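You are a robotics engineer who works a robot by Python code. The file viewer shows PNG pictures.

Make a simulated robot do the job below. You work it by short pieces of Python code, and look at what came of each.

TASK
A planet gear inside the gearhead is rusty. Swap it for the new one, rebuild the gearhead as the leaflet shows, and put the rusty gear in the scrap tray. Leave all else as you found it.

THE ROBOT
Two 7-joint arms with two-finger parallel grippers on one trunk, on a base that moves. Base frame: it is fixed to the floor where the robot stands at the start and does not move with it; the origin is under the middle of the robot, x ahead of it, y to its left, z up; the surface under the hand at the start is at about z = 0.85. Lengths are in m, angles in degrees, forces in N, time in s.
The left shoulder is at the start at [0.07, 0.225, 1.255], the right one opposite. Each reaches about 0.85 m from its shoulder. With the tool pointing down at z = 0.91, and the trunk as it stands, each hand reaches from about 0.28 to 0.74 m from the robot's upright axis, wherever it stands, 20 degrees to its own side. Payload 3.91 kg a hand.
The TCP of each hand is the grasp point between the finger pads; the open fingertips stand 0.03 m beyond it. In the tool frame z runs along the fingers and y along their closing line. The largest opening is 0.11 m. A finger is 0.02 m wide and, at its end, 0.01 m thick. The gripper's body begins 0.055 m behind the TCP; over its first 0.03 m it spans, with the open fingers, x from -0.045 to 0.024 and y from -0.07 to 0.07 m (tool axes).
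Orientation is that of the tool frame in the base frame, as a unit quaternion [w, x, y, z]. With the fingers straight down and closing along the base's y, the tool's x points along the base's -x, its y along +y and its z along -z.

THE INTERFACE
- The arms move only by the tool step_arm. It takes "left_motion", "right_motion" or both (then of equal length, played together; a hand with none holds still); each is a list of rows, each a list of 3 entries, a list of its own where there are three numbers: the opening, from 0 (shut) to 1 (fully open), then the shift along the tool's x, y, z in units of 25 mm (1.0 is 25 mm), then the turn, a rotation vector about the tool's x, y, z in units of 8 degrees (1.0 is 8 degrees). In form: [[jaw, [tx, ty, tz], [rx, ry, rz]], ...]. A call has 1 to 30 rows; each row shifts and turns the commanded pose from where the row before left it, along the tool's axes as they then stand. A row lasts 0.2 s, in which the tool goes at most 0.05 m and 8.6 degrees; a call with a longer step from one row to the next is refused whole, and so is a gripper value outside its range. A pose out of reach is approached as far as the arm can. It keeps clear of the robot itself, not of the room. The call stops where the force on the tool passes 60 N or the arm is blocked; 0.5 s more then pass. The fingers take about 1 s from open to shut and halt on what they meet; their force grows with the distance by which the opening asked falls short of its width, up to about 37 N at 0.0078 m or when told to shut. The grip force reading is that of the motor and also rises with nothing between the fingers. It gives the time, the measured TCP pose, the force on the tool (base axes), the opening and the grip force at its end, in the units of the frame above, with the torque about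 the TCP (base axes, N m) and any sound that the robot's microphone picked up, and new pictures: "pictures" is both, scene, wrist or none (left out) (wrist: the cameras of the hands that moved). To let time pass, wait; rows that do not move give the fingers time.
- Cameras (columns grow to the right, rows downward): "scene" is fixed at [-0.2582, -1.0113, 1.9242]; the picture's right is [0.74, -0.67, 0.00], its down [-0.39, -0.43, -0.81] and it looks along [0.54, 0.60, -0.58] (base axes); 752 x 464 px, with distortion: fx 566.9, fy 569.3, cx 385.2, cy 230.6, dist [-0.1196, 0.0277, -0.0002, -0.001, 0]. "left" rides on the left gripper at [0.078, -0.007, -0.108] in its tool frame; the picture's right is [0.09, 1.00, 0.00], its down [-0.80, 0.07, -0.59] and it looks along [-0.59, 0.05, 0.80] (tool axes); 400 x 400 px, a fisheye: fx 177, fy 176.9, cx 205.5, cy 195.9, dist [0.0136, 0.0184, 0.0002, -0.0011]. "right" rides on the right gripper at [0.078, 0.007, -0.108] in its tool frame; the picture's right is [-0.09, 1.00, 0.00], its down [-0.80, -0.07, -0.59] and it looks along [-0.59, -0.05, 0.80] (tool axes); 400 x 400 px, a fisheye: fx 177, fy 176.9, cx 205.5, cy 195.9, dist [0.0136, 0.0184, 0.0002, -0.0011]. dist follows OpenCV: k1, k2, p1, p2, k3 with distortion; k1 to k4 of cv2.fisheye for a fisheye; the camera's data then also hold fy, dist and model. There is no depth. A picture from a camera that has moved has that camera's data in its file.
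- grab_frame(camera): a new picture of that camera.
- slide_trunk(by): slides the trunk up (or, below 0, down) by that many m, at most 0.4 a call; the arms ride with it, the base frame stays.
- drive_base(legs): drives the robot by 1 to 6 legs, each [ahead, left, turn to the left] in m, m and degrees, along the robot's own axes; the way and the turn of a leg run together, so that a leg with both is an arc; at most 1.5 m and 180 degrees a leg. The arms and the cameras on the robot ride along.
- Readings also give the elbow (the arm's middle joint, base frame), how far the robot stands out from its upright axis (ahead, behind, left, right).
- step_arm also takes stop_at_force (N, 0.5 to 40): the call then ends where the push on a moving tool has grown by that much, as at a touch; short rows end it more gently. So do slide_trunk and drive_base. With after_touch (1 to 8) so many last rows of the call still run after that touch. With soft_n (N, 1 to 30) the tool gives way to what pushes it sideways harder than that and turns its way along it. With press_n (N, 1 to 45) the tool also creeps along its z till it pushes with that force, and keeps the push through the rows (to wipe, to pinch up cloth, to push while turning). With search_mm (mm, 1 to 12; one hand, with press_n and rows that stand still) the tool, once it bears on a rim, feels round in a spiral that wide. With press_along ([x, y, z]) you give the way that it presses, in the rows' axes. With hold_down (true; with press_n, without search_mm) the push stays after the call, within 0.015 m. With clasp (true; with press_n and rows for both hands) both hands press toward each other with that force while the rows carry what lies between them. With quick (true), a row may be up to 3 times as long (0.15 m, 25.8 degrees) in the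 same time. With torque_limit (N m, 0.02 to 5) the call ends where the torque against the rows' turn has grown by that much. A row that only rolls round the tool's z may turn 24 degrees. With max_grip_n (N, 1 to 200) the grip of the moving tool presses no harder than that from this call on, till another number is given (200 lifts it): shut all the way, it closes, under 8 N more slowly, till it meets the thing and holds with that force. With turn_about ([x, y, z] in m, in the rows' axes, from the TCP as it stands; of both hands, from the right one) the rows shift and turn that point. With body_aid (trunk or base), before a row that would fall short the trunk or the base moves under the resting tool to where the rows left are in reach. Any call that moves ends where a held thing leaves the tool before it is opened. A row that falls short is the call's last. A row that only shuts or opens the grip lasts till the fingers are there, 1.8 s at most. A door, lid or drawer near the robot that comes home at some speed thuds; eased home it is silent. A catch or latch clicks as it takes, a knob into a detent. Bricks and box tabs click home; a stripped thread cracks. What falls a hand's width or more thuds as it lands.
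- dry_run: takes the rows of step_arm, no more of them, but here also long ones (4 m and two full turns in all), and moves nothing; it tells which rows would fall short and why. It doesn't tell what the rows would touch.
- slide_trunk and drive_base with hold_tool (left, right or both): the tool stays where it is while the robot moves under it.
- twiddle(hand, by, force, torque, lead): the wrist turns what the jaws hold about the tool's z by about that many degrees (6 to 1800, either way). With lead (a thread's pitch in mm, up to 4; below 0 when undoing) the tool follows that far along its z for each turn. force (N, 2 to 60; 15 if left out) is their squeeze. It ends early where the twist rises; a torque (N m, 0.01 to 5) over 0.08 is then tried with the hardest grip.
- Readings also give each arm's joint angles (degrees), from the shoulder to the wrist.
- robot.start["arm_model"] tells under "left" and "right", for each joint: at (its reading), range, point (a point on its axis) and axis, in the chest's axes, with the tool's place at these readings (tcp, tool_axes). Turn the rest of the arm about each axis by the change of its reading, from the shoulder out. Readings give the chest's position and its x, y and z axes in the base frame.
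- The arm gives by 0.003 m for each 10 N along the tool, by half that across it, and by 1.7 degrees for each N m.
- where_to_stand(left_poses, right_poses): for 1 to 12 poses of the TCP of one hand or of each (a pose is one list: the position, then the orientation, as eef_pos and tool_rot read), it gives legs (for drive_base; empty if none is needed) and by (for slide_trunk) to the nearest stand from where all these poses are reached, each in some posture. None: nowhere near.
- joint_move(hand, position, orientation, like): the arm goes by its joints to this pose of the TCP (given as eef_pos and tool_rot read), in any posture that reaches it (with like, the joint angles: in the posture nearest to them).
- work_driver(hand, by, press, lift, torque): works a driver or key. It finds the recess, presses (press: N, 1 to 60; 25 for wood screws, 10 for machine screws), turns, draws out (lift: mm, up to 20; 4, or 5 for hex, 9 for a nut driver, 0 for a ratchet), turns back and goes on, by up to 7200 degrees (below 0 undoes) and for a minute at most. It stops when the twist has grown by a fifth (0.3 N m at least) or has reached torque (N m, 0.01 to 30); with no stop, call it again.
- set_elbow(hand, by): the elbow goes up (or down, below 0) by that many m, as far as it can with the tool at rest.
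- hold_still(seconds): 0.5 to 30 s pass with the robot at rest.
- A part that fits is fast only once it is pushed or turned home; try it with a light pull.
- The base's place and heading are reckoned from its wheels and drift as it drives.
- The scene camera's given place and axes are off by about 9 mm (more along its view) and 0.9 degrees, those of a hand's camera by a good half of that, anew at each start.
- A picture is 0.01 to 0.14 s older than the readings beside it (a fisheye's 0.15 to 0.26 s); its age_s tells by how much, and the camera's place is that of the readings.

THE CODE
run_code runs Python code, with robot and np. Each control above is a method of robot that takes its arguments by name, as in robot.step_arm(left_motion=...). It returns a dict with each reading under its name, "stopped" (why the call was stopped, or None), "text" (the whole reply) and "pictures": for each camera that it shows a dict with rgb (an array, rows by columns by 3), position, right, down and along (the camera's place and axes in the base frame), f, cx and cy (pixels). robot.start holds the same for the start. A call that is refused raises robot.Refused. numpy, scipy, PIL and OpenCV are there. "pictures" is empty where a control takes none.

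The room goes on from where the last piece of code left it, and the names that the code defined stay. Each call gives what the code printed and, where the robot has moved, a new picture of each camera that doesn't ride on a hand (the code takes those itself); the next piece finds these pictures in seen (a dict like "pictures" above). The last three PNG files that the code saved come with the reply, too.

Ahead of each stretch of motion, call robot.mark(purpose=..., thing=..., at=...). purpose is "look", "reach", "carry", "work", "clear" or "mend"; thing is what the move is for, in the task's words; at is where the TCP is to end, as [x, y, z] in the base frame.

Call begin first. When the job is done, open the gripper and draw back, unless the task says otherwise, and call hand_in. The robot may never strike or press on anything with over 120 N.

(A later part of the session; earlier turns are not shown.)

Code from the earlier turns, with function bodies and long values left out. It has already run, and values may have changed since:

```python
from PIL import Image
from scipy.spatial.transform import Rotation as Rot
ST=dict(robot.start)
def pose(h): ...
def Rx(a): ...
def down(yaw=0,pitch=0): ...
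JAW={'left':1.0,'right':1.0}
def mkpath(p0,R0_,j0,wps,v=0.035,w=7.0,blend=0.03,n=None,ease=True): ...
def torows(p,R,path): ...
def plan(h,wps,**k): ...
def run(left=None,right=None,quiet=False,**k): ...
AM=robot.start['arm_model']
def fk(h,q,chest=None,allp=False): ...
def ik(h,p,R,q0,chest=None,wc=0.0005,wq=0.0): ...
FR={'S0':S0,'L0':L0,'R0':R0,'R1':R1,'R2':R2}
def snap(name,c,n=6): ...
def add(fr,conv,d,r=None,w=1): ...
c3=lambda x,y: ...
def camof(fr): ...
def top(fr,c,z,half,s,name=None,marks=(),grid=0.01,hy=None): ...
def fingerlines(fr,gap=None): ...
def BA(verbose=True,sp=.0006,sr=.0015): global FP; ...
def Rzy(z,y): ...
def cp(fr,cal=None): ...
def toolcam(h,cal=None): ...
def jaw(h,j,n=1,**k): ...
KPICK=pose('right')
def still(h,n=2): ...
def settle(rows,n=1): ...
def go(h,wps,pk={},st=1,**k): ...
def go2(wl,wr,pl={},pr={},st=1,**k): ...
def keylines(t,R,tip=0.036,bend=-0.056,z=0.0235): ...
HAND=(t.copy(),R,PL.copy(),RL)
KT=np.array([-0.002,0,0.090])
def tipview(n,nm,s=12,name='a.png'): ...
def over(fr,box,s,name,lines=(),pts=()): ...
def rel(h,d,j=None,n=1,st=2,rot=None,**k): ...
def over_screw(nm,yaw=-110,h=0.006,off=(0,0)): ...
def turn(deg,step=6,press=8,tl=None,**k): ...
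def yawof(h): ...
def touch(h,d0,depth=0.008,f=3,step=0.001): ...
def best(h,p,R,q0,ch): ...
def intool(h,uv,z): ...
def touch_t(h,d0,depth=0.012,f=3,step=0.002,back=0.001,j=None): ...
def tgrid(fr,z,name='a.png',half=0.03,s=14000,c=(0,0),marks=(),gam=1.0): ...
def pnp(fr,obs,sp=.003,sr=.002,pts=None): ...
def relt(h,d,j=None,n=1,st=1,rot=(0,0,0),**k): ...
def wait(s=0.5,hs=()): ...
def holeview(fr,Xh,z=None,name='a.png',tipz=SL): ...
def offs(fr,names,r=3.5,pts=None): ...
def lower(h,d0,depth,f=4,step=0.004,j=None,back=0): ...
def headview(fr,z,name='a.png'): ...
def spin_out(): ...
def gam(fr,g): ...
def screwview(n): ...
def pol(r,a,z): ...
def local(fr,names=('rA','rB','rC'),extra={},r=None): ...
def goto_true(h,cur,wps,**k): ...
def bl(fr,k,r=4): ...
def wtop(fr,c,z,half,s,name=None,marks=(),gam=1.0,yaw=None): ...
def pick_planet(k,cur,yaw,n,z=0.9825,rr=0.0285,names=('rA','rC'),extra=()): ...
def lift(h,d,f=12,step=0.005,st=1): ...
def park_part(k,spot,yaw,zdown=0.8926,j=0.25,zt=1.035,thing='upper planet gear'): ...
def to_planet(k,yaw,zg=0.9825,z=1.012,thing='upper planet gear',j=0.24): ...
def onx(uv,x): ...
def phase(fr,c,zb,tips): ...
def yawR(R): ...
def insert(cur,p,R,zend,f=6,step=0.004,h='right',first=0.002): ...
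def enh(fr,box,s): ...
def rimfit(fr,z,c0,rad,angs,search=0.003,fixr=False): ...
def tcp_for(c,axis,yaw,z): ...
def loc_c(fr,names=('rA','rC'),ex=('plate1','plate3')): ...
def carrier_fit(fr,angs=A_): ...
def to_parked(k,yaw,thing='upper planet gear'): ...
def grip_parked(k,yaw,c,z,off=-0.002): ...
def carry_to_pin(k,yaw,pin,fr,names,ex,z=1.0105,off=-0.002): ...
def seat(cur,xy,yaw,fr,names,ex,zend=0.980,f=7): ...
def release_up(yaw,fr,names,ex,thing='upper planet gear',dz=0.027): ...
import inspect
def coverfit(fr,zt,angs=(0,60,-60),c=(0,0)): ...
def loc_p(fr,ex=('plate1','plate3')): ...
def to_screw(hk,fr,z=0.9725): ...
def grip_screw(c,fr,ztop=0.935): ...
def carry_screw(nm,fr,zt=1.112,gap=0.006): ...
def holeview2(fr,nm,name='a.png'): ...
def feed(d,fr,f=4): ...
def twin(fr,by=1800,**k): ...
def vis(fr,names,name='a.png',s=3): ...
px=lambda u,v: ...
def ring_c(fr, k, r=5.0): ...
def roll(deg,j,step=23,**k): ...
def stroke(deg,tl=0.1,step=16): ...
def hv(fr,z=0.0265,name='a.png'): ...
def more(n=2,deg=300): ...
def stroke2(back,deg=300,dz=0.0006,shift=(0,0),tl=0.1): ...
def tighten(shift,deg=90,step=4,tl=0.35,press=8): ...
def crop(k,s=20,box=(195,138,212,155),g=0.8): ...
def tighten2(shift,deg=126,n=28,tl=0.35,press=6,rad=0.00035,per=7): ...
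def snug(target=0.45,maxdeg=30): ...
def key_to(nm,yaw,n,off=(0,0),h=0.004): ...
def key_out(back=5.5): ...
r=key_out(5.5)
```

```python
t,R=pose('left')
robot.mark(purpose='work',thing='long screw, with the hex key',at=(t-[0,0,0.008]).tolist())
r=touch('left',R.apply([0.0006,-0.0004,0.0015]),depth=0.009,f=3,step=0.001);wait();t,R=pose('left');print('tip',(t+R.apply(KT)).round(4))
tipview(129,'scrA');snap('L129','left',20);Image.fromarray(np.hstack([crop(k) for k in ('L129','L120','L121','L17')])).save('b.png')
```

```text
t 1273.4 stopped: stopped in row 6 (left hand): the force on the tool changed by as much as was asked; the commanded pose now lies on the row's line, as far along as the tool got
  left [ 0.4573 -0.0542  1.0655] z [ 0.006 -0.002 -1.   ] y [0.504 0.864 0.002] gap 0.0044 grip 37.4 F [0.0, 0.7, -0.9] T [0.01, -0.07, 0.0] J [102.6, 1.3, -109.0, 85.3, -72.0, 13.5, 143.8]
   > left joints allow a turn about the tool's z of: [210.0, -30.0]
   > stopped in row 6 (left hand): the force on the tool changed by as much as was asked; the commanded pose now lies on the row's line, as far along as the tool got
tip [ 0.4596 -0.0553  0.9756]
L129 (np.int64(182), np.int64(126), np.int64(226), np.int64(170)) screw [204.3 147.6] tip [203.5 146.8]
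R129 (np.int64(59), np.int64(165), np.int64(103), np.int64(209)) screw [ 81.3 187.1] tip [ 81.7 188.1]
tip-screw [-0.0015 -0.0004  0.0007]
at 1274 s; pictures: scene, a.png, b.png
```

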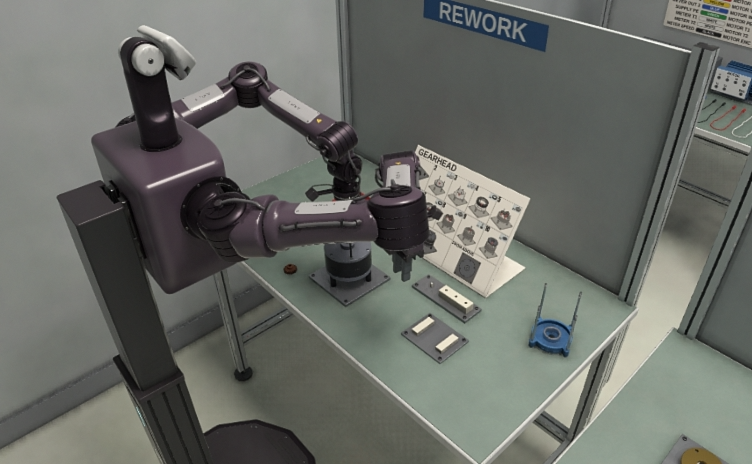

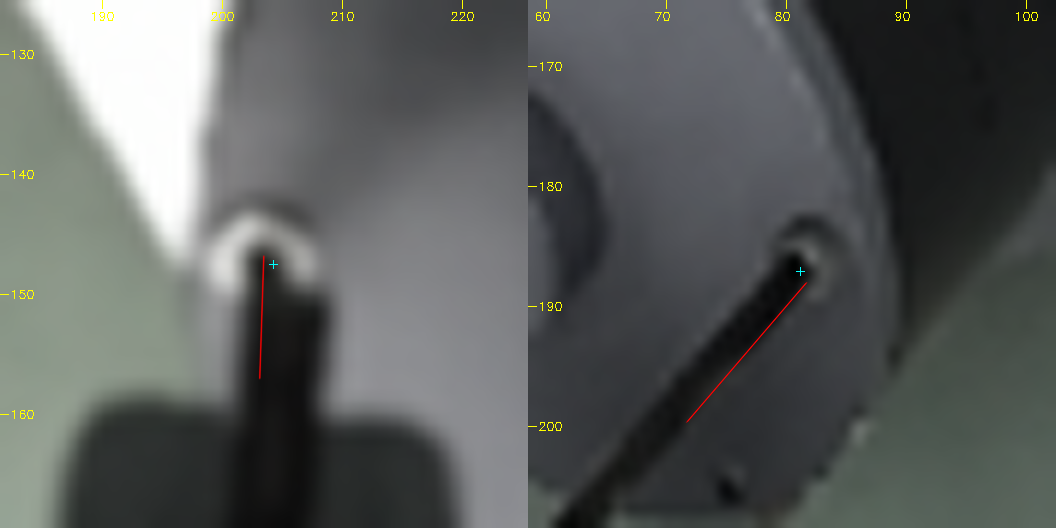

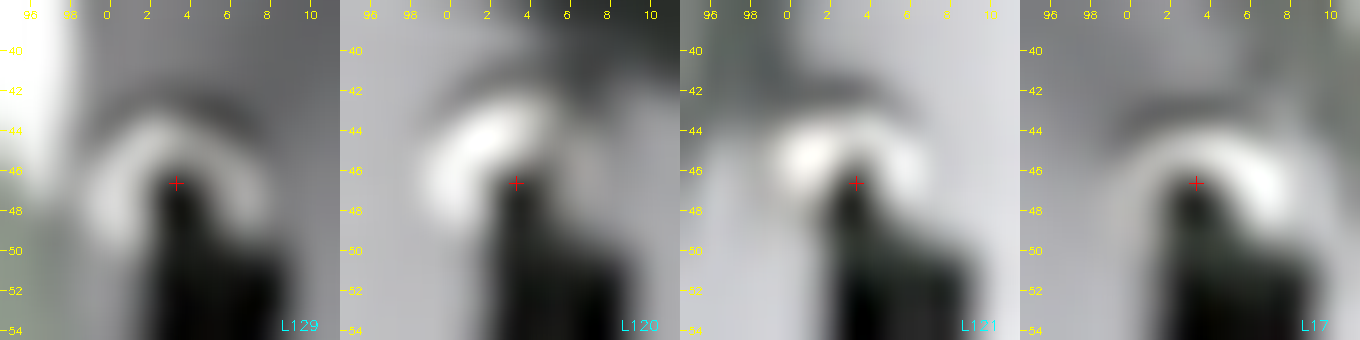

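```python
r=tighten2((-0.0003,0),deg=100,n=22,tl=0.38);print(r['left_wrist_torque'],r['left_ft_force'])
T1=r['left_wrist_torque'][2];tz=(pose('left')[0]+pose('left')[1].apply(KT))[2]
tipview(130,'scrA');snap('L130','left',20);Image.fromarray(np.hstack([crop(k) for k in ('L130','L121','L17')])).save('b.png')
```

```text
t 1278.9 stopped: None
  left [ 0.4619 -0.054   1.0623] z [ 0.003 -0.001 -1.   ] y [ 0.771 -0.637  0.003] gap 0.0044 grip 36.8 F [-1.3, 1.6, 5.6] T [0.01, 0.03, 0.22] J [112.1, -3.2, -121.7, 87.0, -57.9, 23.3, 51.2]
   > left joints allow a turn about the tool's z of: [130.0, -130.0]
tip [ 0.4609 -0.0556  0.9723] yaw -30.3 -> -129.6
[0.01, 0.03, 0.22] [-1.3, 1.6, 5.6]
L130 (np.int64(182), np.int64(125), np.int64(226), np.int64(169)) screw [203.6 146.7] tip [203.8 146.4]
R130 (np.int64(59), np.int64(164), np.int64(103), np.int64(208)) screw [ 81.3 186.4] tip [ 82.5 185.5]
tip-screw [-0.0003 -0.0007 -0.0026]
at 1279 s; pictures: scene, a.png, b.png
```

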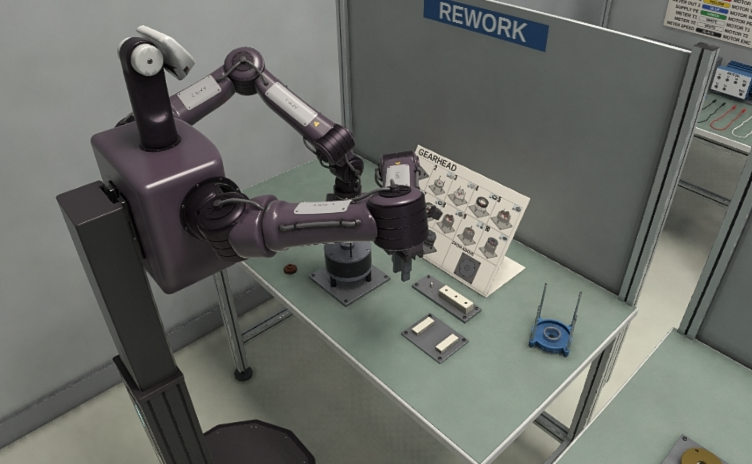

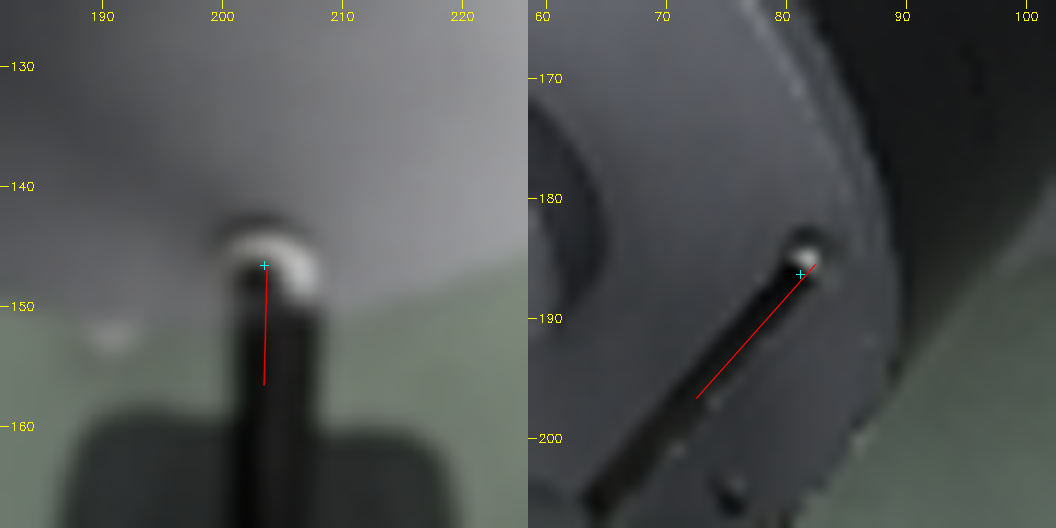

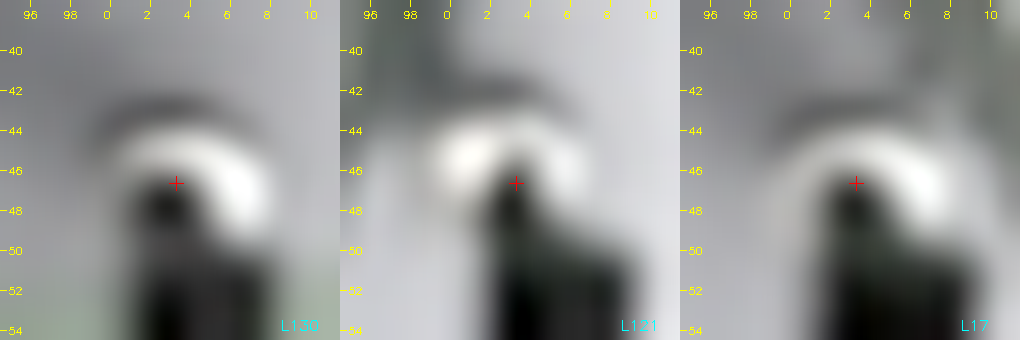

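```python
r=turn(110,step=4,press=6,tl=0.17);print(r['left_wrist_torque'],[l for l in r['text'].split('\n') if 'sound' in l or 'heard' in l])
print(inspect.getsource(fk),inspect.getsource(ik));print(HAND);print(KPICK);print(ST['chest position'],ST['trunk travel left (down, up)'])
```

```text
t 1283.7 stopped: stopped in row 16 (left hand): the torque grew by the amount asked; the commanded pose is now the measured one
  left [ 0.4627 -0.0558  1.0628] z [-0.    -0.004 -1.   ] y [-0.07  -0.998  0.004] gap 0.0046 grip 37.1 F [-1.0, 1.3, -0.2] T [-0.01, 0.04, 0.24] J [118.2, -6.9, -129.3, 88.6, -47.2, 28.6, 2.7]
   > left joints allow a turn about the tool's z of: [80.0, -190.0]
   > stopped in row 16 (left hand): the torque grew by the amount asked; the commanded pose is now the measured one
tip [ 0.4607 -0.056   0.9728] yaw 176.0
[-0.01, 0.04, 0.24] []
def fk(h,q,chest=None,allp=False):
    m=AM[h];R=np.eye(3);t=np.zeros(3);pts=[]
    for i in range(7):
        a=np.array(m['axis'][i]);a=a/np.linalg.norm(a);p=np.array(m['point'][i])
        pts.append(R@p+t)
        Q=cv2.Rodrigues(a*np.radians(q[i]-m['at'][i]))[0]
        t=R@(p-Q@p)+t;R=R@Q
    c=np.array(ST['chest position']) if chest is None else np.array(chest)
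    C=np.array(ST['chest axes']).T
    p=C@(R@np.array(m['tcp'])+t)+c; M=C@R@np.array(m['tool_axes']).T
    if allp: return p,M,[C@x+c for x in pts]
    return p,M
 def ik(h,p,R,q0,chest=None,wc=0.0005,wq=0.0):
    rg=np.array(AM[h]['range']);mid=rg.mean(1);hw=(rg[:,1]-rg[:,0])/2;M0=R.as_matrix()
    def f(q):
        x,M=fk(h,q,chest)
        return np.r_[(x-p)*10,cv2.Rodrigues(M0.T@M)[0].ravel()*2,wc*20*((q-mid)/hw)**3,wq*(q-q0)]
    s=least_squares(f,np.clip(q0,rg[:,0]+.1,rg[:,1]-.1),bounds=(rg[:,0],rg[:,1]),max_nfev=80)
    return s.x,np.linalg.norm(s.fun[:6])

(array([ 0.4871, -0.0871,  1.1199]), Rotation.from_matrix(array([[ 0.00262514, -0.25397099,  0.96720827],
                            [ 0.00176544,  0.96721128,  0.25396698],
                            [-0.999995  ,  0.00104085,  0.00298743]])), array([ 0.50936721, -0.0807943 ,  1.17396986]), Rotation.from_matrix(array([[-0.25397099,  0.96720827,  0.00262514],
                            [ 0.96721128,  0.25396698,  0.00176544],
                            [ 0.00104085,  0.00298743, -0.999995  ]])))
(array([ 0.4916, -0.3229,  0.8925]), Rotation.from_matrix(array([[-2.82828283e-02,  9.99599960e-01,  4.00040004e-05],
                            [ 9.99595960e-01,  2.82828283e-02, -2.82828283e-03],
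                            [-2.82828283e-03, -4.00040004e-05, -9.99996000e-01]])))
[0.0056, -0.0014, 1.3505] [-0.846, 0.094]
at 1284 s; pictures: scene
```

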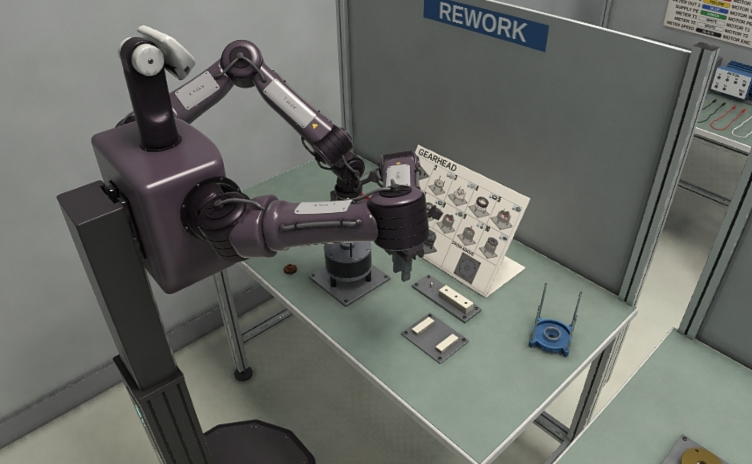

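```python
RL=HAND[1].inv()*HAND[3]   # left orientation in the right tool frame
RL=Rot.from_matrix(np.round(RL.as_matrix()));print(RL.as_matrix())
def left_for(pr,Rr):
    Rl=Rr*RL;tip=pr+Rr.apply([0.036,0,0.0235]);return tip-Rl.apply(KT),Rl
def track(h,q,p0,R0,p1,R1,n=8):
    qs=[np.array(q,float)];rv=(R0.inv()*R1).as_rotvec();e=0
    for i in range(1,n+1):
        u=i/n;x,err=ik(h,p0*(1-u)+p1*u,R0*Rot.from_rotvec(rv*u),qs[-1],wq=0.0003);qs.append(x);e=max(e,err)
    return np.array(qs),e
ql=np.array(ST['left_joint angles']);qr=np.array(ST['right_joint angles']);tl,Rl0=pose('left');tr,Rr0=pose('right')
rg={h:np.array(AM[h]['range']) for h in ('left','right')}
marg=lambda h,q:float(np.min(np.minimum(q-rg[h][:,0],rg[h][:,1]-q)))
for psi,pit in ((180,0),(160,0),(140,0),(120,0),(160,25),(140,25),(120,30),(120,45),(200,0)):
    for pr in ([0.52,-0.15,1.08],[0.58,-0.12,1.08]):
        pr=np.array(pr);Rr=down(psi,pit);pl,Rl=left_for(pr,Rr)
        a,ea=track('left',ql,tl+[0,0,0.05],Rl0,pl,Rl);b,eb=track('right',qr,tr,Rr0,pr,Rr,4)
        print(psi,pit,pr,'L err %.3f marg %.0f'%(ea,marg('left',a[-1])),a[-1].round(0),'rot %.0f'%np.degrees((Rl0.inv()*Rl).magnitude()),'| R err %.3f marg %.0f'%(eb,marg('right',b[-1])),b[-1].round(0))
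```

```text
[[0. 0. 1.]
 [1. 0. 0.]
 [0. 1. 0.]]
180 0 [ 0.52 -0.15  1.08] L err 0.585 marg 6 [  66.  -16. -112.   76.  -61. -109.  -98.] rot 118 | R err 0.000 marg 14 [ 109.   28. -120.   91.  -70.   17.  -29.]
180 0 [ 0.58 -0.12  1.08] L err 0.358 marg 8 [  74.  -15. -119.   73.  -64.  -97.  -88.] rot 118 | R err 0.000 marg 15 [ 106.   15. -121.   71.  -69.   23.  -35.]
160 0 [ 0.52 -0.15  1.08] L err 0.215 marg 4 [  86.  -19. -133.   90.  -65.  -94.  -73.] rot 130 | R err 0.000 marg 13 [ 109.   28. -118.   91.  -71.   16.   -9.]
160 0 [ 0.58 -0.12  1.08] L err 0.001 marg 0 [  97.  -23. -146.   89.  -51.  -82.  -70.] rot 130 | R err 0.000 marg 13 [ 105.   16. -120.   70.  -71.   22.  -15.]
140 0 [ 0.52 -0.15  1.08] L err 0.398 marg 0 [ 106.  -23. -147.  104.  -28.  -86.  -88.] rot 143 | R err 0.000 marg 13 [ 108.   29. -117.   90.  -71.   15.   11.]
140 0 [ 0.58 -0.12  1.08] L err 0.635 marg 0 [ 103.  -23. -147.   97.  -50.  -84.  -68.] rot 143 | R err 0.000 marg 12 [ 105.   16. -118.   70.  -72.   21.    4.]
120 0 [ 0.52 -0.15  1.08] L err 0.420 marg 0 [  88.   12. -147.   90.   53.  -15. -172.] rot 156 | R err 0.000 marg 12 [ 107.   29. -116.   90.  -72.   15.   30.]
120 0 [ 0.58 -0.12  1.08] L err 0.189 marg 0 [  84.   14. -147.   79.   58.   -8. -172.] rot 156 | R err 0.000 marg 11 [ 104.   16. -117.   70.  -73.   20.   23.]
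160 25 [ 0.52 -0.15  1.08] L err 0.000 marg 4 [ 109.  -19. -127.  104.  -60.  -55.  -73.] rot 119 | R err 0.000 marg 9 [ 107.   15. -131.   65.  -75.   53.  -27.]
160 25 [ 0.58 -0.12  1.08] L err 0.000 marg 11 [ 113.  -12. -135.  102.  -39.  -52.  -88.] rot 119 | R err 0.068 marg 0 [ 101.   -3. -147.   40.  -72.   72.  -32.]
140 25 [ 0.52 -0.15  1.08] L err 0.001 marg 0 [ 120.  -10. -147.  113.    3.  -52. -120.] rot 135 | R err 0.000 marg 12 [ 104.   26. -121.   72.  -72.   45.   -5.]
140 25 [ 0.58 -0.12  1.08] L err 0.001 marg 0 [ 112.    4. -147.  106.   13.  -42. -140.] rot 135 | R err 0.001 marg 12 [ 102.    7. -135.   47.  -69.   62.  -10.]
120 30 [ 0.52 -0.15  1.08] L err 0.000 marg 1 [ 113.   11. -146.  109.   18.  -21. -157.] rot 151 | R err 0.000 marg 16 [  99.   36. -112.   78.  -68.   40.   15.]
120 30 [ 0.58 -0.12  1.08] L err 0.000 marg 3 [ 110.   17. -144.  100.   17.  -10. -160.] rot 151 | R err 0.000 marg 15 [  98.   19. -117.   54.  -69.   50.    9.]
120 45 [ 0.52 -0.15  1.08] L err 0.000 marg 15 [ 116.   12. -132.  107.  -11.   -9. -148.] rot 149 | R err 0.000 marg 16 [  95.   35. -113.   68.  -68.   56.    7.]
120 45 [ 0.58 -0.12  1.08] L err 0.000 marg 12 [ 114.   15. -135.   98.   -8.   -0. -153.] rot 149 | R err 0.000 marg 20 [  95.   16. -126.   44.  -64.   73.    6.]
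200 0 [ 0.52 -0.15  1.08] L err 0.951 marg 0 [  63.  -23. -115.   63.  -16. -113. -138.] rot 107 | R err 0.000 marg 15 [ 110.   28. -121.   91.  -69.   17.  -48.]
200 0 [ 0.58 -0.12  1.08] L err 0.739 marg 0 [  63.  -23. -108.   53.  -46. -107. -112.] rot 107 | R err 0.000 marg 16 [ 107.   15. -123.   71.  -68.   25.  -54.]
at 1284 s; pictures: none, as the robot has not moved
```

```python
res=[]
for psi in (15,35,55,75,95,110,125,140):
  for pit in (35,50,65,80,90):
    for pr in ([0.47,-0.10,1.08],[0.53,-0.12,1.08],[0.53,-0.04,1.08]):
        pr=np.array(pr);Rr=down(psi,pit);pl,Rl=left_for(pr,Rr)
        a,ea=track('left',ql,tl+[0,0,0.05],Rl0,pl,Rl,5);b,eb=track('right',qr,tr,Rr0,pr,Rr,5)
        if max(ea,eb)>0.01: continue
        rot=[np.degrees(x.magnitude()) for x in (Rl0.inv()*Rl,Rr0.inv()*Rr,Rr.inv()*down(271.3))]+[90-pit]
        res.append((min(marg('left',a[-1]),marg('right',b[-1])),psi,pit,pr.tolist(),a[-1].round(0).tolist(),b[-1].round(0).tolist(),np.round(rot).tolist(),round(sum(rot))))
for x in sorted(res,key=lambda x:x[-1]):
    if x[0]>9: print(round(x[0]),x[1:])
```

```text
30.0], [87.0, 34.0, -110.0, 70.0, -64.0, 70.0, 6.0], [142.0, 77.0, 152.0, 25.0], 396)
15 (125, 65, [0.53, -0.12, 1.08], [126.0, 2.0, -132.0, 98.0, -26.0, 13.0, -133.0], [92.0, 19.0, -129.0, 48.0, -58.0, 91.0, 2.0], [142.0, 77.0, 152.0, 25.0], 396)
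11 (125, 65, [0.53, -0.04, 1.08], [128.0, 15.0, -136.0, 107.0, -26.0, 11.0, -142.0], [88.0, 14.0, -117.0, 47.0, -60.0, 82.0, 8.0], [142.0, 77.0, 152.0, 25.0], 396)
11 (125, 90, [0.47, -0.1, 1.08], [132.0, -12.0, -132.0, 89.0, -38.0, 42.0, -129.0], [81.0, 26.0, -120.0, 55.0, -58.0, 102.0, -0.0], [141.0, 98.0, 156.0, 0.0], 396)
13 (15, 90, [0.47, -0.1, 1.08], [113.0, -10.0, -114.0, 70.0, -71.0, 31.0, 95.0], [33.0, 49.0, -96.0, 119.0, 68.0, -21.0, 29.0], [109.0, 162.0, 128.0, 0.0], 399)
12 (15, 90, [0.53, -0.04, 1.08], [112.0, -6.0, -119.0, 62.0, -72.0, 33.0, 83.0], [35.0, 36.0, -89.0, 107.0, 60.0, -26.0, 31.0], [109.0, 162.0, 128.0, 0.0], 399)
11 (125, 50, [0.47, -0.1, 1.08], [126.0, 14.0, -136.0, 121.0, -15.0, -14.0, -137.0], [92.0, 37.0, -108.0, 80.0, -63.0, 54.0, 14.0], [143.0, 66.0, 150.0, 40.0], 399)
10 (125, 50, [0.53, -0.12, 1.08], [123.0, 10.0, -137.0, 108.0, -12.0, -6.0, -138.0], [95.0, 24.0, -121.0, 57.0, -66.0, 69.0, 2.0], [143.0, 66.0, 150.0, 40.0], 399)
10 (15, 80, [0.47, -0.1, 1.08], [111.0, -13.0, -119.0, 59.0, -72.0, 44.0, 86.0], [40.0, 52.0, -100.0, 124.0, 63.0, -34.0, 32.0], [109.0, 161.0, 124.0, 10.0], 404)
10 (15, 80, [0.53, -0.04, 1.08], [109.0, -13.0, -130.0, 47.0, -72.0, 53.0, 74.0], [43.0, 39.0, -93.0, 112.0, 54.0, -41.0, 36.0], [109.0, 161.0, 124.0, 10.0], 404)
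12 (35, 90, [0.47, -0.1, 1.08], [112.0, -8.0, -112.0, 72.0, -72.0, 29.0, 115.0], [41.0, 62.0, -99.0, 119.0, 46.0, -5.0, 48.0], [129.0, 148.0, 141.0, 0.0], 418)
11 (35, 90, [0.53, -0.04, 1.08], [111.0, -3.0, -117.0, 65.0, -73.0, 31.0, 103.0], [39.0, 48.0, -87.0, 108.0, 37.0, -10.0, 48.0], [129.0, 148.0, 141.0, 0.0], 418)
13 (35, 80, [0.47, -0.1, 1.08], [109.0, -5.0, -113.0, 67.0, -71.0, 36.0, 109.0], [49.0, 66.0, -101.0, 124.0, 36.0, -15.0, 52.0], [129.0, 146.0, 138.0, 10.0], 423)
11 (35, 80, [0.53, -0.04, 1.08], [108.0, -4.0, -120.0, 56.0, -73.0, 43.0, 95.0], [47.0, 52.0, -90.0, 113.0, 27.0, -21.0, 54.0], [129.0, 146.0, 138.0, 10.0], 423)
10 (110, 90, [0.47, -0.1, 1.08], [133.0, -13.0, -134.0, 89.0, -34.0, 43.0, -143.0], [62.0, 42.0, -83.0, 69.0, -59.0, 75.0, 13.0], [156.0, 104.0, 167.0, 0.0], 427)
15 (110, 80, [0.47, -0.1, 1.08], [132.0, -3.0, -132.0, 98.0, -31.0, 30.0, -143.0], [67.0, 46.0, -86.0, 77.0, -54.0, 66.0, 20.0], [156.0, 97.0, 166.0, 10.0], 428)
10 (110, 80, [0.53, -0.12, 1.08], [128.0, -10.0, -137.0, 82.0, -27.0, 38.0, -146.0], [77.0, 32.0, -101.0, 52.0, -63.0, 82.0, 7.0], [156.0, 97.0, 166.0, 10.0], 428)
13 (35, 65, [0.47, -0.1, 1.08], [104.0, -5.0, -116.0, 55.0, -71.0, 52.0, 99.0], [62.0, 69.0, -101.0, 130.0, 11.0, -28.0, 67.0], [130.0, 142.0, 133.0, 25.0], 431)
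11 (35, 65, [0.53, -0.04, 1.08], [104.0, -10.0, -136.0, 40.0, -68.0, 71.0, 88.0], [60.0, 53.0, -91.0, 117.0, 2.0, -33.0, 72.0], [130.0, 142.0, 133.0, 25.0], 431)
14 (110, 65, [0.47, -0.1, 1.08], [129.0, 10.0, -133.0, 109.0, -22.0, 13.0, -147.0], [77.0, 49.0, -93.0, 85.0, -52.0, 54.0, 27.0], [157.0, 86.0, 164.0, 25.0], 432)
11 (110, 65, [0.53, -0.12, 1.08], [125.0, 3.0, -136.0, 94.0, -19.0, 21.0, -149.0], [82.0, 37.0, -99.0, 63.0, -61.0, 65.0, 15.0], [157.0, 86.0, 164.0, 25.0], 432)
10 (55, 90, [0.47, -0.1, 1.08], [112.0, -6.0, -110.0, 74.0, -74.0, 27.0, 135.0], [44.0, 67.0, -92.0, 113.0, 27.0, 17.0, 57.0], [149.0, 135.0, 155.0, 0.0], 439)
10 (55, 90, [0.53, -0.04, 1.08], [111.0, -1.0, -115.0, 67.0, -74.0, 29.0, 123.0], [40.0, 52.0, -78.0, 103.0, 16.0, 13.0, 55.0], [149.0, 135.0, 155.0, 0.0], 439)
13 (35, 50, [0.47, -0.1, 1.08], [100.0, -10.0, -128.0, 42.0, -66.0, 76.0, 93.0], [74.0, 65.0, -97.0, 130.0, -24.0, -33.0, 93.0], [132.0, 139.0, 129.0, 40.0], 441)
13 (55, 80, [0.47, -0.1, 1.08], [107.0, 1.0, -108.0, 75.0, -71.0, 29.0, 131.0], [53.0, 71.0, -96.0, 118.0, 16.0, 9.0, 59.0], [149.0, 131.0, 152.0, 10.0], 443)
10 (55, 80, [0.53, -0.12, 1.08], [105.0, -12.0, -115.0, 48.0, -74.0, 39.0, 118.0], [51.0, 66.0, -86.0, 107.0, 10.0, 14.0, 63.0], [149.0, 131.0, 152.0, 10.0], 443)
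12 (55, 80, [0.53, -0.04, 1.08], [107.0, 4.0, -113.0, 65.0, -72.0, 34.0, 118.0], [49.0, 55.0, -83.0, 107.0, 8.0, 4.0, 59.0], [149.0, 131.0, 152.0, 10.0], 443)
17 (55, 65, [0.47, -0.1, 1.08], [100.0, 9.0, -103.0, 73.0, -67.0, 34.0, 125.0], [65.0, 72.0, -97.0, 123.0, -3.0, -2.0, 66.0], [150.0, 126.0, 150.0, 25.0], 450)
13 (55, 65, [0.53, -0.12, 1.08], [100.0, -7.0, -112.0, 44.0, -71.0, 47.0, 112.0], [64.0, 67.0, -90.0, 111.0, -9.0, 5.0, 68.0], [150.0, 126.0, 150.0, 25.0], 450)
14 (55, 65, [0.53, -0.04, 1.08], [102.0, 8.0, -111.0, 59.0, -70.0, 44.0, 110.0], [61.0, 56.0, -87.0, 111.0, -10.0, -6.0, 69.0], [150.0, 126.0, 150.0, 25.0], 450)
19 (55, 50, [0.47, -0.1, 1.08], [92.0, 13.0, -100.0, 68.0, -65.0, 43.0, 117.0], [76.0, 68.0, -96.0, 123.0, -26.0, -9.0, 78.0], [151.0, 122.0, 147.0, 40.0], 460)
17 (55, 50, [0.53, -0.12, 1.08], [94.0, -6.0, -115.0, 36.0, -67.0, 62.0, 107.0], [75.0, 63.0, -92.0, 111.0, -29.0, -1.0, 76.0], [151.0, 122.0, 147.0, 40.0], 460)
14 (55, 50, [0.53, -0.04, 1.08], [96.0, 8.0, -113.0, 47.0, -70.0, 59.0, 101.0], [73.0, 51.0, -89.0, 110.0, -31.0, -11.0, 81.0], [151.0, 122.0, 147.0, 40.0], 460)
11 (95, 80, [0.47, -0.1, 1.08], [133.0, -5.0, -136.0, 96.0, -25.0, 35.0, -157.0], [55.0, 58.0, -77.0, 92.0, -30.0, 52.0, 40.0], [171.0, 105.0, 177.0, 10.0], 463)
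13 (75, 80, [0.47, -0.1, 1.08], [106.0, 6.0, -104.0, 82.0, -71.0, 22.0, 154.0], [53.0, 67.0, -86.0, 107.0, -2.0, 32.0, 56.0], [169.0, 117.0, 168.0, 10.0], 464)
11 (75, 80, [0.53, -0.12, 1.08], [104.0, -5.0, -107.0, 59.0, -73.0, 28.0, 142.0], [49.0, 60.0, -74.0, 94.0, -13.0, 39.0, 54.0], [169.0, 117.0, 168.0, 10.0], 464)
13 (75, 80, [0.53, -0.04, 1.08], [106.0, 10.0, -108.0, 74.0, -71.0, 26.0, 141.0], [49.0, 52.0, -74.0, 95.0, -13.0, 28.0, 54.0], [169.0, 117.0, 168.0, 10.0], 464)
10 (95, 65, [0.47, -0.1, 1.08], [128.0, 8.0, -137.0, 104.0, -16.0, 23.0, -162.0], [69.0, 59.0, -88.0, 98.0, -36.0, 41.0, 43.0], [171.0, 96.0, 177.0, 25.0], 469)
19 (55, 35, [0.47, -0.1, 1.08], [85.0, 14.0, -98.0, 59.0, -65.0, 54.0, 108.0], [86.0, 58.0, -97.0, 120.0, -47.0, -9.0, 91.0], [153.0, 118.0, 145.0, 55.0], 471)
16 (55, 35, [0.53, -0.12, 1.08], [88.0, -7.0, -121.0, 27.0, -55.0, 80.0, 109.0], [85.0, 55.0, -95.0, 107.0, -48.0, -3.0, 85.0], [153.0, 118.0, 145.0, 55.0], 471)
19 (55, 35, [0.53, -0.04, 1.08], [91.0, 3.0, -123.0, 34.0, -65.0, 82.0, 96.0], [84.0, 42.0, -93.0, 105.0, -50.0, -9.0, 92.0], [153.0, 118.0, 145.0, 55.0], 471)
20 (75, 65, [0.47, -0.1, 1.08], [96.0, 19.0, -97.0, 87.0, -64.0, 20.0, 149.0], [66.0, 68.0, -92.0, 112.0, -17.0, 22.0, 58.0], [169.0, 110.0, 166.0, 25.0], 471)
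17 (75, 65, [0.53, -0.12, 1.08], [96.0, 8.0, -98.0, 66.0, -67.0, 26.0, 139.0], [65.0, 62.0, -84.0, 98.0, -24.0, 28.0, 56.0], [169.0, 110.0, 166.0, 25.0], 471)
18 (75, 65, [0.53, -0.04, 1.08], [98.0, 21.0, -101.0, 76.0, -66.0, 28.0, 136.0], [63.0, 52.0, -82.0, 99.0, -24.0, 18.0, 59.0], [169.0, 110.0, 166.0, 25.0], 471)
26 (75, 50, [0.47, -0.1, 1.08], [85.0, 28.0, -89.0, 89.0, -58.0, 23.0, 141.0], [78.0, 65.0, -94.0, 114.0, -33.0, 12.0, 64.0], [170.0, 104.0, 165.0, 40.0], 479)
22 (75, 50, [0.53, -0.12, 1.08], [86.0, 16.0, -90.0, 68.0, -62.0, 29.0, 133.0], [77.0, 59.0, -90.0, 100.0, -38.0, 19.0, 60.0], [170.0, 104.0, 165.0, 40.0], 479)
22 (75, 50, [0.53, -0.04, 1.08], [88.0, 28.0, -93.0, 75.0, -62.0, 33.0, 129.0], [75.0, 49.0, -88.0, 100.0, -37.0, 11.0, 65.0], [170.0, 104.0, 165.0, 40.0], 479)
31 (75, 35, [0.47, -0.1, 1.08], [73.0, 32.0, -81.0, 86.0, -53.0, 29.0, 133.0], [88.0, 57.0, -97.0, 113.0, -49.0, 7.0, 71.0], [170.0, 100.0, 164.0, 55.0], 489)
26 (75, 35, [0.53, -0.12, 1.08], [76.0, 20.0, -82.0, 65.0, -58.0, 35.0, 125.0], [87.0, 52.0, -96.0, 99.0, -51.0, 13.0, 65.0], [170.0, 100.0, 164.0, 55.0], 489)
25 (75, 35, [0.53, -0.04, 1.08], [78.0, 31.0, -85.0, 70.0, -59.0, 41.0, 121.0], [85.0, 41.0, -94.0, 97.0, -51.0, 7.0, 72.0], [170.0, 100.0, 164.0, 55.0], 489)
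at 1284 s; pictures: none, as the robot has not moved
```

```python
for x in sorted(res,key=lambda x:x[-1])[:22]:
    if x[0]>7: print(round(x[0]),x[1:])
def dryw(h,wps):
    p,R=pose(h);rows=torows(p,R,[(np.array(a,float),b,JAW[h]) for a,b in wps]);t=robot.dry_run(**{h+'_motion':rows})['text'];return t
for psi,pit,pr in ((140,45,[0.50,-0.10,1.08]),(135,50,[0.50,-0.10,1.08]),(140,60,[0.48,-0.10,1.08]),(150,45,[0.50,-0.10,1.08]),(150,35,[0.52,-0.12,1.08]),(160,35,[0.52,-0.12,1.08])):
    pr=np.array(pr);Rr=down(psi,pit);pl,Rl=left_for(pr,Rr)
    print(psi,pit,pl.round(3),Rl.as_matrix()[:,2].round(2),'\n  L',dryw('left',[(tl+[0,0,0.05],Rl0),(pl,Rl)]),'\n  R',dryw('right',[(pr-Rr.apply([0,0,0.06]),Rr),(pr,Rr),([0.49,-0.3,1.02],down(220)),([0.4918,-0.322,0.892],down(271.3))]))
```

```text
10 (140, 65, [0.47, -0.1, 1.08], [129.0, 3.0, -125.0, 113.0, -36.0, 1.0, -111.0], [97.0, 16.0, -137.0, 60.0, -60.0, 92.0, -7.0], [127.0, 71.0, 139.0, 25.0], 362)
7 (140, 65, [0.53, -0.04, 1.08], [128.0, 12.0, -133.0, 109.0, -32.0, 5.0, -124.0], [90.0, 2.0, -140.0, 35.0, -41.0, 104.0, 12.0], [127.0, 71.0, 139.0, 25.0], 362)
16 (140, 50, [0.47, -0.1, 1.08], [127.0, 6.0, -130.0, 122.0, -28.0, -23.0, -112.0], [99.0, 22.0, -124.0, 69.0, -68.0, 68.0, -5.0], [130.0, 58.0, 136.0, 40.0], 363)
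9 (140, 50, [0.53, -0.04, 1.08], [126.0, 18.0, -138.0, 119.0, -20.0, -17.0, -128.0], [97.0, 3.0, -136.0, 45.0, -56.0, 86.0, 2.0], [130.0, 58.0, 136.0, 40.0], 363)
18 (125, 80, [0.47, -0.1, 1.08], [131.0, -3.0, -129.0, 99.0, -36.0, 27.0, -129.0], [84.0, 29.0, -116.0, 60.0, -63.0, 89.0, -0.0], [141.0, 90.0, 154.0, 10.0], 395)
8 (125, 80, [0.53, -0.12, 1.08], [127.0, -10.0, -134.0, 83.0, -33.0, 34.0, -133.0], [84.0, 18.0, -130.0, 39.0, -46.0, 107.0, 10.0], [141.0, 90.0, 154.0, 10.0], 395)
10 (125, 80, [0.53, -0.04, 1.08], [130.0, 2.0, -137.0, 95.0, -33.0, 30.0, -139.0], [82.0, 11.0, -120.0, 37.0, -50.0, 99.0, 12.0], [141.0, 90.0, 154.0, 10.0], 395)
18 (125, 65, [0.47, -0.1, 1.08], [129.0, 8.0, -129.0, 112.0, -29.0, 6.0, -130.0], [87.0, 34.0, -110.0, 70.0, -64.0, 70.0, 6.0], [142.0, 77.0, 152.0, 25.0], 396)
15 (125, 65, [0.53, -0.12, 1.08], [126.0, 2.0, -132.0, 98.0, -26.0, 13.0, -133.0], [92.0, 19.0, -129.0, 48.0, -58.0, 91.0, 2.0], [142.0, 77.0, 152.0, 25.0], 396)
11 (125, 65, [0.53, -0.04, 1.08], [128.0, 15.0, -136.0, 107.0, -26.0, 11.0, -142.0], [88.0, 14.0, -117.0, 47.0, -60.0, 82.0, 8.0], [142.0, 77.0, 152.0, 25.0], 396)
11 (125, 90, [0.47, -0.1, 1.08], [132.0, -12.0, -132.0, 89.0, -38.0, 42.0, -129.0], [81.0, 26.0, -120.0, 55.0, -58.0, 102.0, -0.0], [141.0, 98.0, 156.0, 0.0], 396)
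13 (15, 90, [0.47, -0.1, 1.08], [113.0, -10.0, -114.0, 70.0, -71.0, 31.0, 95.0], [33.0, 49.0, -96.0, 119.0, 68.0, -21.0, 29.0], [109.0, 162.0, 128.0, 0.0], 399)
12 (15, 90, [0.53, -0.04, 1.08], [112.0, -6.0, -119.0, 62.0, -72.0, 33.0, 83.0], [35.0, 36.0, -89.0, 107.0, 60.0, -26.0, 31.0], [109.0, 162.0, 128.0, 0.0], 399)
11 (125, 50, [0.47, -0.1, 1.08], [126.0, 14.0, -136.0, 121.0, -15.0, -14.0, -137.0], [92.0, 37.0, -108.0, 80.0, -63.0, 54.0, 14.0], [143.0, 66.0, 150.0, 40.0], 399)
140 45 [ 0.457 -0.066  1.102] [ 0.54 -0.45 -0.71] 
  L every row is in reach 
  R every row is in reach
135 50 [ 0.461 -0.064  1.106] [ 0.45 -0.45 -0.77] 
  L every row is in reach 
  R every row is in reach
140 60 [ 0.442 -0.071  1.115] [ 0.38 -0.32 -0.87] 
  L every row is in reach 
  R right hand would fall short: row 1 (row 1: joint 3 at its end (1 is at the shoulder); short by 0.027 m and 13.0 degrees; another posture of the arm reaches the last pose; with body_aid the robot looks for a place from which the rows are in reach)
150 45 [ 0.452 -0.074  1.102] [ 0.61 -0.35 -0.71] 
  L every row is in reach 
  R right hand would fall short: row 1, 2 (row 1: joint 3 at its end (1 is at the shoulder); short by 0.027 m and 8.0 degrees; another posture of the arm reaches the last pose; with body_aid the robot looks for a place from which the rows are in reach)
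150 35 [ 0.469 -0.093  1.092] [ 0.71 -0.41 -0.57] 
  L every row is in reach 
  R right hand would fall short: row 1 (row 1: joint 3 at its end (1 is at the shoulder); short by 0.009 m and 2.0 degrees; another posture of the arm reaches the last pose; with body_aid the robot looks for a place from which the rows are in reach)
160 35 [ 0.465 -0.102  1.092] [ 0.77 -0.28 -0.57] 
  L every row is in reach 
  R right hand would fall short: row 1, 2 (row 1: joint 3 at its end (1 is at the shoulder); short by 0.026 m and 6.0 degrees; another posture of the arm reaches the last pose; with body_aid the robot looks for a place from which the rows are in reach)
at 1284 s; pictures: scene
```

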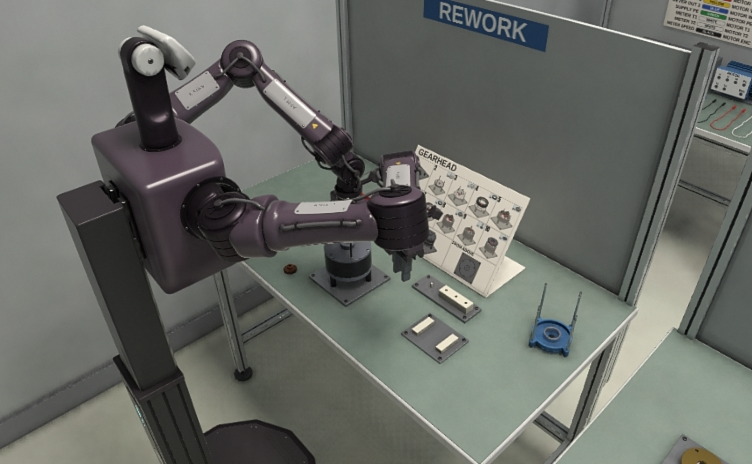

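```python
robot.mark(purpose='clear',thing='long screw, with the hex key',at=(pose('left')[0]+[0,0,0.012]).tolist())
r=key_out(6)
assert not r['stopped']
HR=down(135,45);HP=np.array([0.485,-0.085,1.08]);pl,Rl=left_for(HP,HR)
t,R=pose('left');tr,Rr0=pose('right')
wl=[(t+[0,0.004,0.035],R*Rot.from_rotvec((R.inv()*Rl).as_rotvec()*0.12),0),(pl,Rl,0)]
pre=HP-HR.apply([0,0,0.04])
wr=[(tr+[0.03,0.01,0.02],Rr0*Rot.from_rotvec((Rr0.inv()*HR).as_rotvec()*0.3),0.25),(pre-HR.apply([0,0,0.04]),HR,0.25),(pre,HR,0.25)]
n=len(plan('left',wl,blend=0.02))
A=mkpath(t,R,0,wl,n=n,blend=0.02);B=mkpath(tr,Rr0,0.25,wr,n=n+3,blend=0.02);A+=[A[-1]]*3
def cloud(p,R,h):
    L=[[x,y,z] for x in (-0.045,0.024) for y in (-0.07,0,0.07) for z in (-0.055,-0.085,-0.13)]+[[0,0,z] for z in (0.03,0,-0.03,-0.18,-0.22)]+[[0.078+a,b,-0.108+c] for a in (-0.02,0.025) for b in (-0.025,0.025) for c in (-0.02,0.015)]
    return p+R.apply(L)
print([round(float(np.min(np.linalg.norm(cloud(*a[:2],'l')[:,None]-cloud(*b[:2],'r')[None],axis=2))),3) for a,b in zip(A,B)])
print('tip z',[round(float((a[0]+a[1].apply(KT))[2]),3) for a in A])
rowsL,rowsR=torows(t,R,A),torows(tr,Rr0,B)
print(len(rowsL),robot.dry_run(left_motion=rowsL,right_motion=rowsR)['text'])
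```

```text
twist left [0.09, -0.01, -0.01]
out None [-0.7, 0.3, 0.3] [ 0.4609 -0.056   0.9847]
[0.059, 0.057, 0.051, 0.051, 0.057, 0.054, 0.046, 0.043, 0.053, 0.056, 0.063, 0.078, 0.09, 0.088, 0.087, 0.09, 0.096, 0.092, 0.086, 0.081, 0.076, 0.068, 0.056, 0.046, 0.041]
tip z [0.993, 1.007, 1.019, 1.02, 1.021, 1.021, 1.022, 1.023, 1.023, 1.025, 1.026, 1.027, 1.028, 1.03, 1.031, 1.032, 1.034, 1.035, 1.036, 1.037, 1.038, 1.038, 1.038, 1.038, 1.038]
25 every row is in reach
at 1285 s; pictures: scene
```

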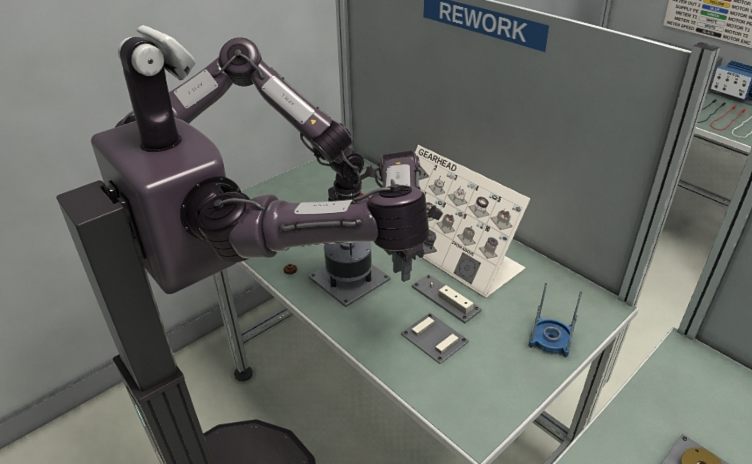

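```python
wl=[(t+[-0.003,0.008,0.038],R*Rot.from_rotvec((R.inv()*Rl).as_rotvec()*0.12),0),(t+[-0.015,0.03,0.042],R*Rot.from_rotvec((R.inv()*Rl).as_rotvec()*0.4),0),(pl,Rl,0)]
n=len(plan('left',wl,blend=0.02))
A=mkpath(t,R,0,wl,n=n,blend=0.02);B=mkpath(tr,Rr0,0.25,wr,n=n+3,blend=0.02);A+=[A[-1]]*3
print(min([round(float(np.min(np.linalg.norm(cloud(*a[:2],'l')[:,None]-cloud(*b[:2],'r')[None],axis=2))),3) for a,b in zip(A,B)][:-3]))
rowsL,rowsR=torows(t,R,A),torows(tr,Rr0,B)
tx=robot.dry_run(left_motion=rowsL,right_motion=rowsR)['text'];assert 'every row' in tx,tx
robot.mark(purpose='carry',thing='hex key',at=pl.tolist())
r=run(left=rowsL,right=rowsR);wait()
def keyview(n):
    snap('R%d'%n,'right',12);snap('L%d'%n,'left',12);t,R=pose('left');K=t+R.apply([[KT[0]+0.034,0,-0.002],[KT[0],0,-0.002],KT])
    tr,Rr=pose('right');print('key in right tool',(Rr.inv().apply(K-tr)*1000).round(1).tolist())
    F=[tr+Rr.apply([[-0.01,s*ST['right_finger_gap']/2,0.03],[0.01,s*ST['right_finger_gap']/2,0.03]]) for s in (-1,1)]
    Image.fromarray(np.hstack([over('R%d'%n,(140,90,260,230),6,None,[K]+F),over('L%d'%n,(140,90,260,230),6,None,[K]+F)])).save('a.png')
keyview(131)
```

```text
0.055
t 1291.0 stopped: None
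  left [ 0.4453 -0.0468  1.1002] z [ 0.499 -0.506 -0.704] y [-0.494  0.501 -0.71 ] gap 0.0044 grip 36.5 F [-0.5, -0.3, -0.7] T [0.0, 0.05, 0.0] J [122.4, 16.6, -134.3, 124.6, -17.6, -27.6, -131.5]
  right [ 0.5052 -0.1052  1.1073] z [-0.499  0.496 -0.71 ] y [-0.705 -0.709  0.001] gap 0.0269 grip 0.0 F [-1.1, 0.5, -0.4] T [0.0, 0.04, -0.03] J [103.0, 23.3, -122.3, 67.7, -69.3, 65.7, -0.4]
   > left joints allow a turn about the tool's z of: [50.0, -360.0]
   > right joints allow a turn about the tool's z of: [180.0, -210.0]
key in right tool [[-56.3, 33.8, 63.8], [-56.0, -0.2, 63.5], [36.0, 0.5, 63.5]]
at 1292 s; pictures: scene, a.png
```

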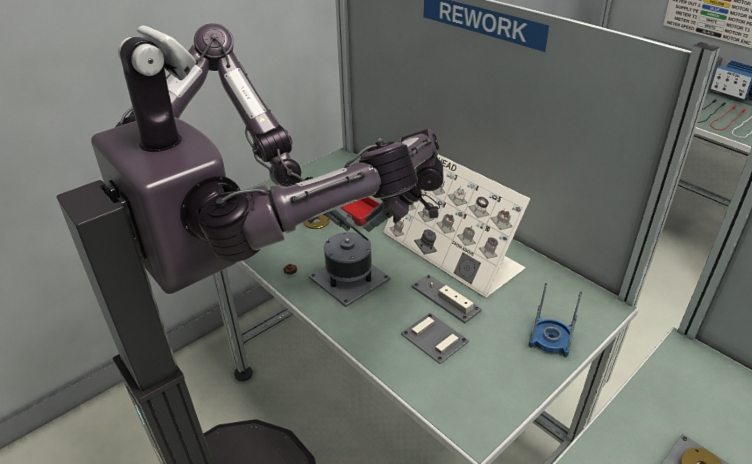

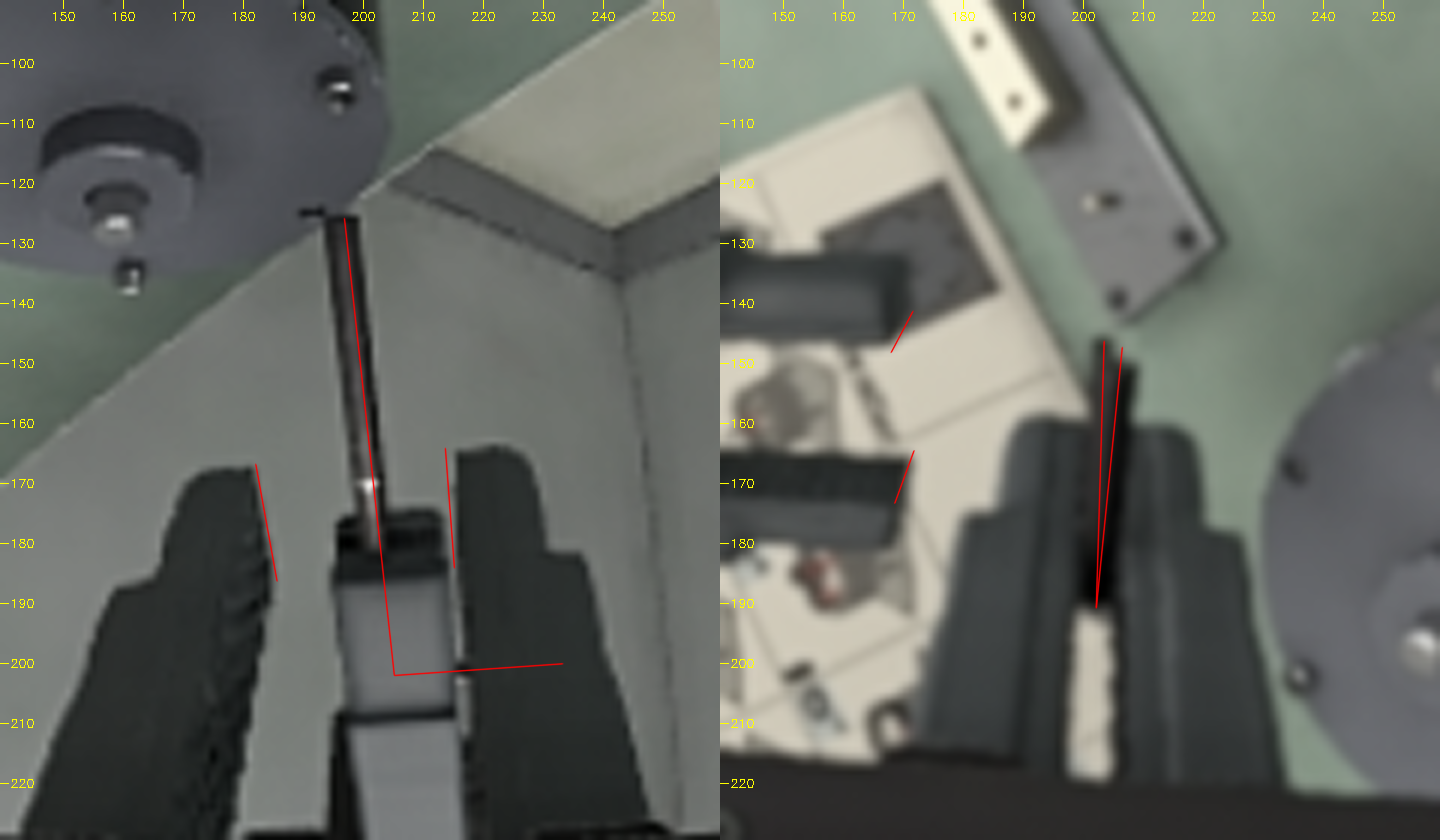

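```python
t,R=pose('right');p=t+R.apply([0,-0.0006,0.0405])
robot.mark(purpose='reach',thing='hex key',at=p.tolist())
r=go('right',[(p,R,0.14)],pk=dict(v=0.012),st=0,quiet=True);print(r['right_ft_force'],r['left_ft_force'])
r=jaw('right',0,max_grip_n=200);print(r['left_ft_force'],r['left_wrist_torque'])
keyview(132)
for k in ('R4','R5','R6','R7','R8','R9'):
    if k in FR and 'tcp' in FR[k]: print(k,FR[k]['tcp'][0].round(4),FR[k]['gap'])
```

```text
[-0.2, -0.2, 0.6] [0.3, 0.4, 0.0]
t 1293.9 stopped: None
  right [ 0.4844 -0.0842  1.0793] z [-0.503  0.499 -0.705] y [-0.704 -0.71   0.001] gap 0.0045 grip 36.5 F [0.1, 2.2, 0.8] T [-0.02, -0.01, -0.06] J [97.9, 25.7, -116.4, 72.6, -66.5, 58.3, 4.6]
   > left_mean force: [-0.14, -1.14, 0.05]
   > right_mean force: [0.5, 1.39, 0.15]
   > right joints allow a turn about the tool's z of: [180.0, -210.0]
[-0.3, -1.7, 0.4] [-0.05, -0.01, -0.01]
key in right tool [[-56.5, 34.3, 22.6], [-56.1, 0.3, 22.3], [35.9, 1.4, 21.6]]
R4 [ 0.4913 -0.3336  0.9548] 0.0433
R5 [ 0.4916 -0.3229  0.8925] 0.0224
R6 [ 0.4919 -0.3225  0.8923] 0.0046
R7 [ 0.4871 -0.0871  1.1199] 0.0046
R8 [ 0.4868 -0.0868  1.1203] 0.0273
R9 [ 0.5308 -0.2345  1.071 ] 0.0273
at 1294 s; pictures: scene, a.png
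```

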